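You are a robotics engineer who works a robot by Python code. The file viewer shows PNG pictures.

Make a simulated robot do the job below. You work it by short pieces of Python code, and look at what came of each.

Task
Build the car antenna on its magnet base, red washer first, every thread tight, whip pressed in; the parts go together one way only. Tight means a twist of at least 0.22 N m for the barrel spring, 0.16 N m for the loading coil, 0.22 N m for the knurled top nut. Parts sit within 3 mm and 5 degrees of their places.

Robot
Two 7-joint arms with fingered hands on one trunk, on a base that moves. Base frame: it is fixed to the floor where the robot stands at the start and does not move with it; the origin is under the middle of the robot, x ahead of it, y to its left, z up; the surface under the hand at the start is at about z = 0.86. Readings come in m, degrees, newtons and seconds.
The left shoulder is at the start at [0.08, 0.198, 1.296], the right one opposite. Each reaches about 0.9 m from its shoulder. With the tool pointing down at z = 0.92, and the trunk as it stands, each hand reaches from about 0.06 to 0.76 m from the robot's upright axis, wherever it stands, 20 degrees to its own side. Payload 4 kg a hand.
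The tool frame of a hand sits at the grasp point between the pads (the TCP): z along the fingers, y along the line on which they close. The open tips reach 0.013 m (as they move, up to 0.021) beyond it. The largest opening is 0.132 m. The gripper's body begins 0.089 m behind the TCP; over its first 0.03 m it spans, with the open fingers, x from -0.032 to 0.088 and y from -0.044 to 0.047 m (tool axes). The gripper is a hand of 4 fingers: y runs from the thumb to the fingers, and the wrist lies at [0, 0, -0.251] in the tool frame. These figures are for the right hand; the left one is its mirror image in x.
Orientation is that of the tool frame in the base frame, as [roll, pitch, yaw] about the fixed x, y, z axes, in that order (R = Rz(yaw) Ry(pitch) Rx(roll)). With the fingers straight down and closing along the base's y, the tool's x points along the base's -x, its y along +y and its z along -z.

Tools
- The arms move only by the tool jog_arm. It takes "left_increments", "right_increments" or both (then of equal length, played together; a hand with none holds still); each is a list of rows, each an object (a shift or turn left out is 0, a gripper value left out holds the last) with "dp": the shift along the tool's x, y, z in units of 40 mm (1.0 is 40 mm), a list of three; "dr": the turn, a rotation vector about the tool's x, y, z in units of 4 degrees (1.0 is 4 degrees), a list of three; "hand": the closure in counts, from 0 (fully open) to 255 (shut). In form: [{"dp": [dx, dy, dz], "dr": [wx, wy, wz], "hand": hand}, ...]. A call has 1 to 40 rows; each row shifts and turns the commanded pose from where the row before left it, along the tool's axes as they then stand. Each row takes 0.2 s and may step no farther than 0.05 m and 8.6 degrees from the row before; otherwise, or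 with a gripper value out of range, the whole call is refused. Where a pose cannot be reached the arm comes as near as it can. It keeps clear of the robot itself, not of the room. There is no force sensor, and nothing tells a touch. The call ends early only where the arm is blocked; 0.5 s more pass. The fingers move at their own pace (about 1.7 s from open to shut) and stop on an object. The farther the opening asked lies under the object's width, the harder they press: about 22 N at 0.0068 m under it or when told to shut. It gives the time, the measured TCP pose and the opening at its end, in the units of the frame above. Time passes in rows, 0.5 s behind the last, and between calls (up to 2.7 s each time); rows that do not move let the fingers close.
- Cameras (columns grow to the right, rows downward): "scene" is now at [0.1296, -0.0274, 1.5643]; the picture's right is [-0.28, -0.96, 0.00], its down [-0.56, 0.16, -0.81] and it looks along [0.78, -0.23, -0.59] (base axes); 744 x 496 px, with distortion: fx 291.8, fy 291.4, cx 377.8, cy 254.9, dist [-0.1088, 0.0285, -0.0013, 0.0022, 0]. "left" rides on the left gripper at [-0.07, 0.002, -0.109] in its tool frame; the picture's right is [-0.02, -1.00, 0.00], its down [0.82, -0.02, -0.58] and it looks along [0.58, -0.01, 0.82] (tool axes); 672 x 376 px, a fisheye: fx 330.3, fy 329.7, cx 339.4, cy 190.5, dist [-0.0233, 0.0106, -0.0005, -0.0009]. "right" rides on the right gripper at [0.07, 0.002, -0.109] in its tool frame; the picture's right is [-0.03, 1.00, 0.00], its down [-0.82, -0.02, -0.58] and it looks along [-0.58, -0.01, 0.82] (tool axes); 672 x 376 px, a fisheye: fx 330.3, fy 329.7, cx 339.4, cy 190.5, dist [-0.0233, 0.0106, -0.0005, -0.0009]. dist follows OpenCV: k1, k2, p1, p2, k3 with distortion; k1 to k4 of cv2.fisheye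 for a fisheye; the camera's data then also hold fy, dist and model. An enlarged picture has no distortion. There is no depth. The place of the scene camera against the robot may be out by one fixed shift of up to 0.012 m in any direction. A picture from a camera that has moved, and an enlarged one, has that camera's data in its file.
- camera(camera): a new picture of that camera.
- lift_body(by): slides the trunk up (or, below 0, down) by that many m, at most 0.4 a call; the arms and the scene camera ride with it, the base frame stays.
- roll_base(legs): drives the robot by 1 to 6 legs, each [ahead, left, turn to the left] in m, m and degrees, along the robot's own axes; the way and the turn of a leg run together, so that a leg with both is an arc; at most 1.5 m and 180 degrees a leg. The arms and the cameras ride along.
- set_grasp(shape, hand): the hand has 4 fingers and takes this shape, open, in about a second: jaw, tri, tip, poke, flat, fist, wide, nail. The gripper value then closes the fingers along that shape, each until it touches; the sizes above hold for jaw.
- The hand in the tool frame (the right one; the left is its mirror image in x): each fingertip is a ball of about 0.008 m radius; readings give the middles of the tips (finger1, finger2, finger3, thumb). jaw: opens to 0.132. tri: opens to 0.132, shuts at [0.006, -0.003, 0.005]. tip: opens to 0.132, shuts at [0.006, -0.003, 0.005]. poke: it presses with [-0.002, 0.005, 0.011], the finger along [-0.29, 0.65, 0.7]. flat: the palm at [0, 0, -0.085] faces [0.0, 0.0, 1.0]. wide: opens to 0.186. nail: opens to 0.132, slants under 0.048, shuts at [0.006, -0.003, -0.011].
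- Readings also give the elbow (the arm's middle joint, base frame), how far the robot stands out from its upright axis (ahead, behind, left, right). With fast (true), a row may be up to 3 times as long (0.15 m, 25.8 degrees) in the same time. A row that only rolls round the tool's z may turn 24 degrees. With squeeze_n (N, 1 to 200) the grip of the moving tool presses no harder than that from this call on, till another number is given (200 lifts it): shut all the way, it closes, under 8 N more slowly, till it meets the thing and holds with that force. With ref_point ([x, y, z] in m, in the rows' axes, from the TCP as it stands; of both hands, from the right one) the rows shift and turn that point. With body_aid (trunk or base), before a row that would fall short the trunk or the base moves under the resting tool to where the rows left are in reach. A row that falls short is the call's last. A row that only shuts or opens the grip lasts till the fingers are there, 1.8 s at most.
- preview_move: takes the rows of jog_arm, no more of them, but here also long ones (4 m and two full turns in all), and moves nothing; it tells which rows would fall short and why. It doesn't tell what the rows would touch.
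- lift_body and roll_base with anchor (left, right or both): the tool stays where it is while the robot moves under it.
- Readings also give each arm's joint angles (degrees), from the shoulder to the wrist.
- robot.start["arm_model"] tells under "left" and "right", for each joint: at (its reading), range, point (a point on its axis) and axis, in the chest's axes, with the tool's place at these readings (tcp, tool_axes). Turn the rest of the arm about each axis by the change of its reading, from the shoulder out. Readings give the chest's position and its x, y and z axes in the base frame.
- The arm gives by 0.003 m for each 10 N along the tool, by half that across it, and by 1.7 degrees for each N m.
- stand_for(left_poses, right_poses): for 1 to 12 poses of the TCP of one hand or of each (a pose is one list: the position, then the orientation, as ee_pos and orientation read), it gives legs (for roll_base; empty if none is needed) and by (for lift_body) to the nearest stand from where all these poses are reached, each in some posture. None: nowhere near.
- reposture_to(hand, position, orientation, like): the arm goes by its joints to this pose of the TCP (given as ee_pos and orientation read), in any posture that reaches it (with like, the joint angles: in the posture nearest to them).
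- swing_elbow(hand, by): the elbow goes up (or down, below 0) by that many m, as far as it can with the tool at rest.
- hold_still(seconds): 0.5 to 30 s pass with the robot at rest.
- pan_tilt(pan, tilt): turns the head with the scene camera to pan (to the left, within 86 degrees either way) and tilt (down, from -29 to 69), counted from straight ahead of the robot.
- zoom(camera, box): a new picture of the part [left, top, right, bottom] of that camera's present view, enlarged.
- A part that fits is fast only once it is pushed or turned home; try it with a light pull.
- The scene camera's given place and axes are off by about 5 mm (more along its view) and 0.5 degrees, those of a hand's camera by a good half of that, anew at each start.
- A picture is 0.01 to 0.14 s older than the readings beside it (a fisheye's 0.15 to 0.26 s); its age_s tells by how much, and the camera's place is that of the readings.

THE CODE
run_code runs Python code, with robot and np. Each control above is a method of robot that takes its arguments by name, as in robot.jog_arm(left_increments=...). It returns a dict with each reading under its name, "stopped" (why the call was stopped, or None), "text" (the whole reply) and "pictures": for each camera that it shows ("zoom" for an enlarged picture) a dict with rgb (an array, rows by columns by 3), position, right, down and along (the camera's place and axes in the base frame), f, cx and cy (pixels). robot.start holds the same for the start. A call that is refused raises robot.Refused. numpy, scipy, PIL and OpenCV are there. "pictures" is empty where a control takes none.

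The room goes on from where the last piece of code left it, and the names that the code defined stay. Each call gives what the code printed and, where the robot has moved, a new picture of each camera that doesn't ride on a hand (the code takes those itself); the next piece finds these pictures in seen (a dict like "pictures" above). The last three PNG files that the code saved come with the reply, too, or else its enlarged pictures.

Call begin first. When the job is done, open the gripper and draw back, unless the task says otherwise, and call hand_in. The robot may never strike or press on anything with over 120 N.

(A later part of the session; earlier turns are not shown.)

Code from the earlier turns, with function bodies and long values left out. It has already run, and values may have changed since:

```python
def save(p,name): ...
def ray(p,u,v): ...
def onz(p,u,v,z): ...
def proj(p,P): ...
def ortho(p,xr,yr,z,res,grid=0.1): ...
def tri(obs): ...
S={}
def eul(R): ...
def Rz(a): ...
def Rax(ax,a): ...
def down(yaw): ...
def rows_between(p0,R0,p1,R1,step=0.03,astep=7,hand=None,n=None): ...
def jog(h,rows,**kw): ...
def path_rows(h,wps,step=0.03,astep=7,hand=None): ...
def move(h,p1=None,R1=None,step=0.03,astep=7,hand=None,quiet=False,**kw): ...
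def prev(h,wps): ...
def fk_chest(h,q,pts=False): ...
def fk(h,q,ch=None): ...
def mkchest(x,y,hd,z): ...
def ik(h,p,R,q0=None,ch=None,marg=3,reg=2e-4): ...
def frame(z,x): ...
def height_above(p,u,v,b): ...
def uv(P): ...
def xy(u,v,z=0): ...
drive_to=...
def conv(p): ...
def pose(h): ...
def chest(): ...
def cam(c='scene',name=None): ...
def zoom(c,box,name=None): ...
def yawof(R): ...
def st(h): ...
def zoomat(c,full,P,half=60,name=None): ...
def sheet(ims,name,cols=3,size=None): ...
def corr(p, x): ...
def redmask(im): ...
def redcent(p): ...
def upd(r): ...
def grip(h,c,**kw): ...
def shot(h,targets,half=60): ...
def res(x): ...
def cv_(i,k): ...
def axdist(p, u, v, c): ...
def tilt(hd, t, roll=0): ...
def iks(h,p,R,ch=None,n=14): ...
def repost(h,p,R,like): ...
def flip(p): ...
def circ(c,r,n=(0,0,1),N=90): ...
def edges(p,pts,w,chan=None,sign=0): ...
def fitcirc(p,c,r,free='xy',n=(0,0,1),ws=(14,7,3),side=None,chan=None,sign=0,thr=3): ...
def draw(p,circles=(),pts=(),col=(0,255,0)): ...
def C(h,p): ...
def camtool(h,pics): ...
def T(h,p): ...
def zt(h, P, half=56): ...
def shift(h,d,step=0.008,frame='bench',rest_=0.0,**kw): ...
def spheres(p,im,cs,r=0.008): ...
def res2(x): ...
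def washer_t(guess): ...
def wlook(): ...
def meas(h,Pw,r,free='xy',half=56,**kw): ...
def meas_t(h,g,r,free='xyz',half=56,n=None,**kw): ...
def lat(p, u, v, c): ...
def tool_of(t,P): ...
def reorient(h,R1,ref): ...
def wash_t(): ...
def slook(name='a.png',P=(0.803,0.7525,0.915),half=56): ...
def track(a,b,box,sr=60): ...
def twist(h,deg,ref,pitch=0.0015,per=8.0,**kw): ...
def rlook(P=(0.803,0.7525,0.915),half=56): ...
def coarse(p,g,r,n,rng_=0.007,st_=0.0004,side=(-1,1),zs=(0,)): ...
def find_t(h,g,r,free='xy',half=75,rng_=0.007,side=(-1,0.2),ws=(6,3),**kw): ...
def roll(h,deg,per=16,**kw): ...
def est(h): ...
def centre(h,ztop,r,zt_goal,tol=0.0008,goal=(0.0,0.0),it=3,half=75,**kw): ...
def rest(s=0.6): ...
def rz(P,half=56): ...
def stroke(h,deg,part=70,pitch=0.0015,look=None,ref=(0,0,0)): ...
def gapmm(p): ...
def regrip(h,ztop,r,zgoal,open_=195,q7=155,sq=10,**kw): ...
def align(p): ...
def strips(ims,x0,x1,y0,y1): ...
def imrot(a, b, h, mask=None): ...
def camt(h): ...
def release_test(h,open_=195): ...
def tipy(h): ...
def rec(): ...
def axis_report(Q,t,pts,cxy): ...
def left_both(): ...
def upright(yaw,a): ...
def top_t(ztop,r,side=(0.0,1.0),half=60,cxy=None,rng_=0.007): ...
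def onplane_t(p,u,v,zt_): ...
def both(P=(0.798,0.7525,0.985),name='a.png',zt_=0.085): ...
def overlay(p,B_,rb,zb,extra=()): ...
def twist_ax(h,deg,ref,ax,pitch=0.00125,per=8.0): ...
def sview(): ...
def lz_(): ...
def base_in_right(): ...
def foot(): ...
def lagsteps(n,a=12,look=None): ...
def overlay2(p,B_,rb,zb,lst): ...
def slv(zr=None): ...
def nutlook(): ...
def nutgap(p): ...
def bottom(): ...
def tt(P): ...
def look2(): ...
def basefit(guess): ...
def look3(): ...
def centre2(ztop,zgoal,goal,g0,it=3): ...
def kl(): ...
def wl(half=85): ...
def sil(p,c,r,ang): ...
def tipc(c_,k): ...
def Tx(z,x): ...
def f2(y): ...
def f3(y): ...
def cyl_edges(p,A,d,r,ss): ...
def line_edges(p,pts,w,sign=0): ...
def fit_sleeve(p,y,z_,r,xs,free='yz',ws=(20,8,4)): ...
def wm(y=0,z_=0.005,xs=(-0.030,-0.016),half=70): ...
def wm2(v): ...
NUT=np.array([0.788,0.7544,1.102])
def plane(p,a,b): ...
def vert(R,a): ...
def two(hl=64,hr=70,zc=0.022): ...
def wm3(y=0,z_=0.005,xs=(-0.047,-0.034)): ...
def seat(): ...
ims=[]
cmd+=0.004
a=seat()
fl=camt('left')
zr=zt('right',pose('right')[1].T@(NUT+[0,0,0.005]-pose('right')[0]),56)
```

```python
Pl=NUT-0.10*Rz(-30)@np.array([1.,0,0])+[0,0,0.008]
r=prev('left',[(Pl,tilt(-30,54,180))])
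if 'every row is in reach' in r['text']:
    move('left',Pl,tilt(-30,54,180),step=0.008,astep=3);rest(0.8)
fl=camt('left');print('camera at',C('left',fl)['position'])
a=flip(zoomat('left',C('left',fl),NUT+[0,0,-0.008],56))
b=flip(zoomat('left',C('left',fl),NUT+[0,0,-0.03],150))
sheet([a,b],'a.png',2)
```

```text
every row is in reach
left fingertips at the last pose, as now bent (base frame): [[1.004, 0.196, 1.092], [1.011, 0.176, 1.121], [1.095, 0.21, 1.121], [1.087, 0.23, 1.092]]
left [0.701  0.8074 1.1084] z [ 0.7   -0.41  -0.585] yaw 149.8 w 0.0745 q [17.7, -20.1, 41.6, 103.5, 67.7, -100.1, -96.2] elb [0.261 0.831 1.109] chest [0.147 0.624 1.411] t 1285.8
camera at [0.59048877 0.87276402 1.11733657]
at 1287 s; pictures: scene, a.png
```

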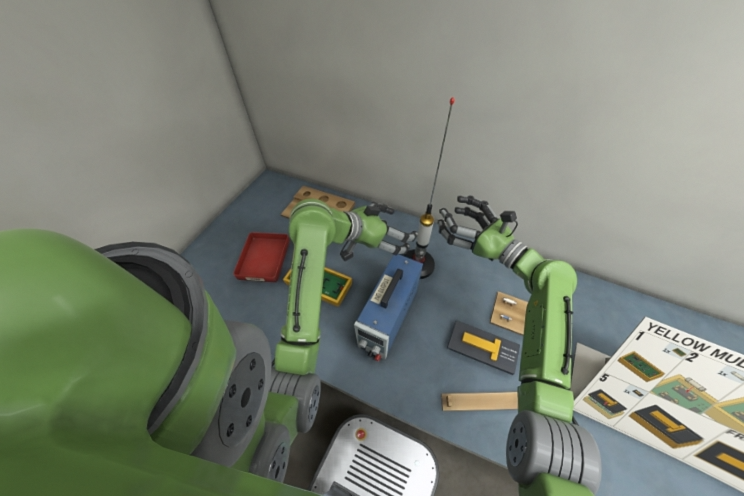

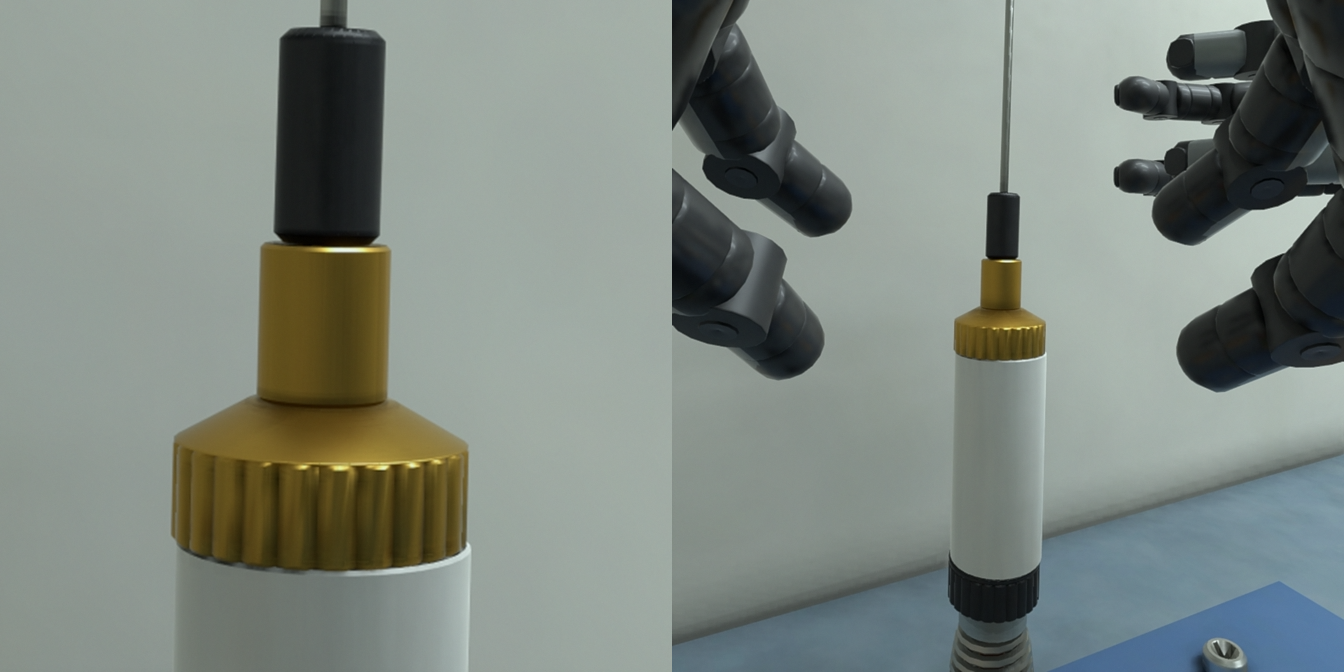

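```python
move('left',(0.69,0.80,1.17),tilt(-25,42,180),step=0.01,astep=3)
shift('right',[0,0,-0.05],frame='tool',step=0.01)
drive_to(0.0,0.61,None)
upd(robot.jog_arm(left_increments=[{'hand':0}],right_increments=[{'hand':0}]));rest(1.5)
st('left');st('right')
sc=cam('scene');z1=zoomat('scene',sc,(0.788,0.754,1.12),100);z2=zoomat('scene',sc,(0.788,0.754,0.93),62)
fr=camt('right');z3=zoomat('right',C('right',fr),(0.788,0.754,0.93),70)
sheet([z1,z2],'a.png',2);sheet([z3,fr],'b.png',2)
s0=robot.start['pictures']['scene']['rgb'];sheet([s0],'c.png',1)
```

```text
left [0.6923 0.7984 1.1709] z [ 0.608 -0.283 -0.742] yaw 155.1 w 0.0745 q [10.2, -17.8, 60.6, 97.3, 68.5, -128.0, -65.9] elb [0.315 0.833 1.15 ] chest [0.147 0.623 1.407] t 1288.4
robot 0.3708 0.483 -38.4 [-0.003  0.608]
left [0.5456 0.7856 1.1714] z [ 0.606 -0.278 -0.745] yaw 154.9 w 0.1318 q [9.9, -18.1, 60.7, 97.5, 68.2, -128.3, -65.9] elb [0.167 0.822 1.148] chest [0.002 0.611 1.406] t 1295.6
right [0.5929 0.6364 1.1625] z [ 0.42   0.907 -0.036] yaw -114.6 w 0.1308 q [-0.4, -18.1, 69.7, 45.4, 106.7, -78.1, 30.3] elb [0.178 0.41  1.172] chest [0.002 0.611 1.406] t 1295.6
at 1296 s; pictures: scene, a.png, b.png, c.png
```

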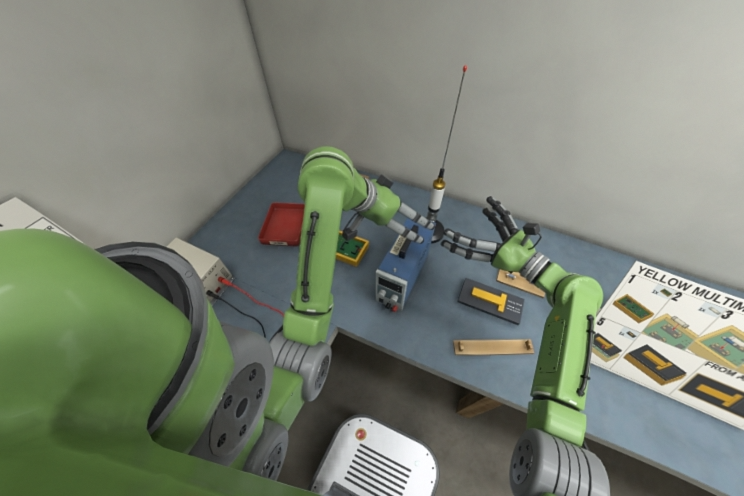

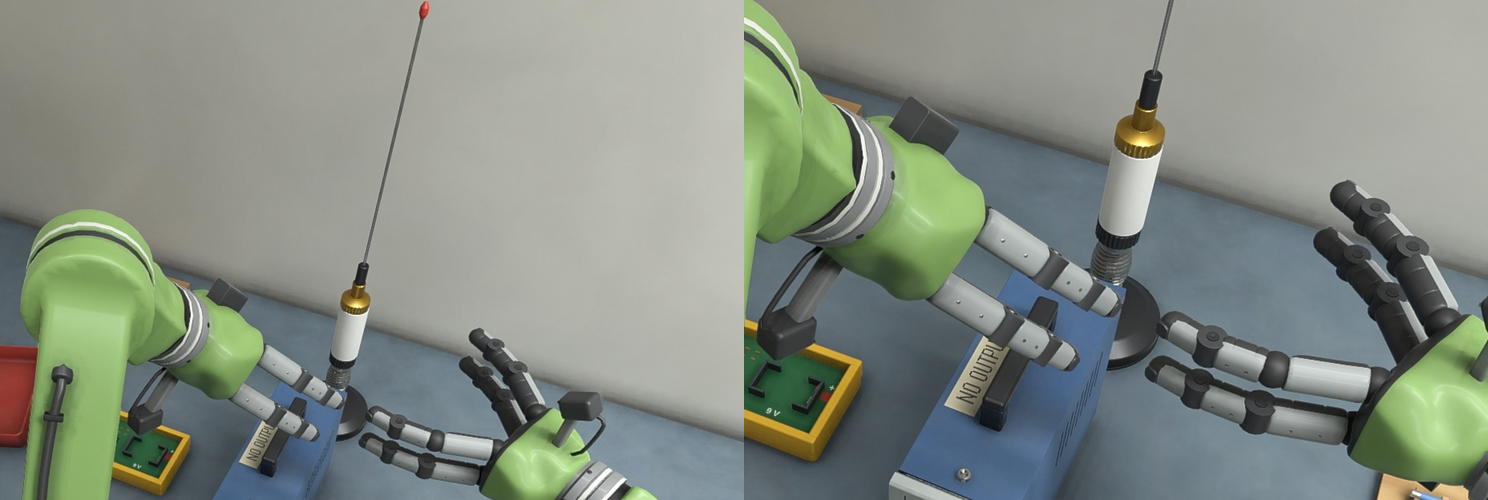

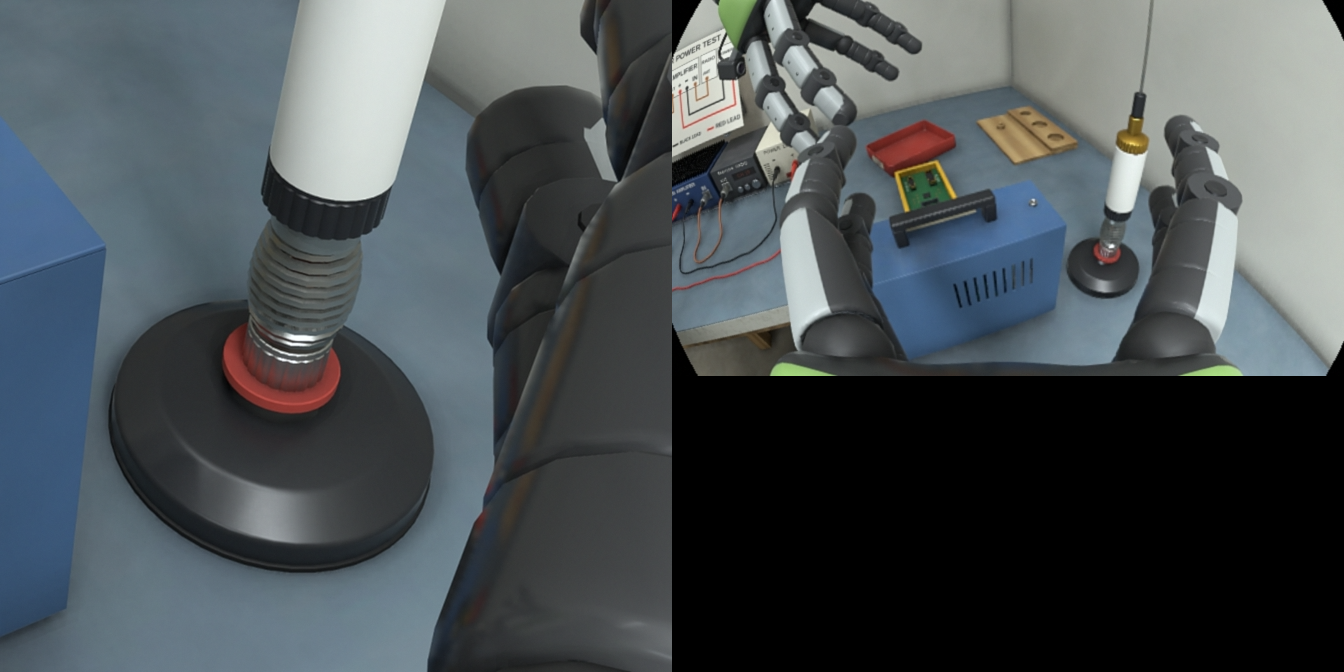

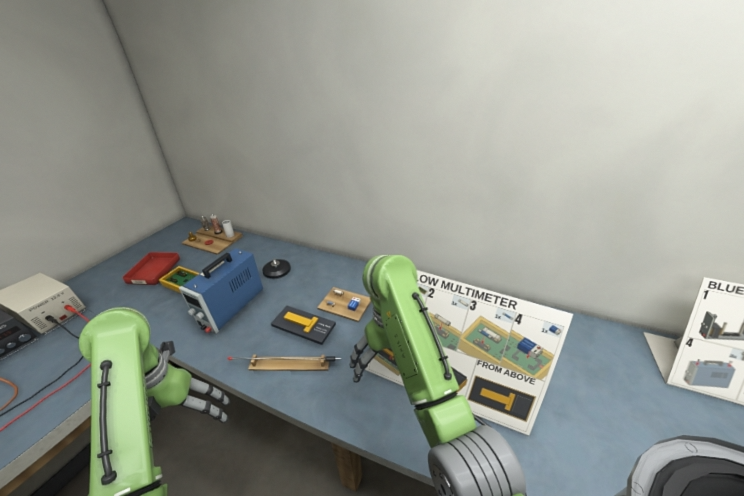

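Request:
hand_in()

```text
Handed in.
```

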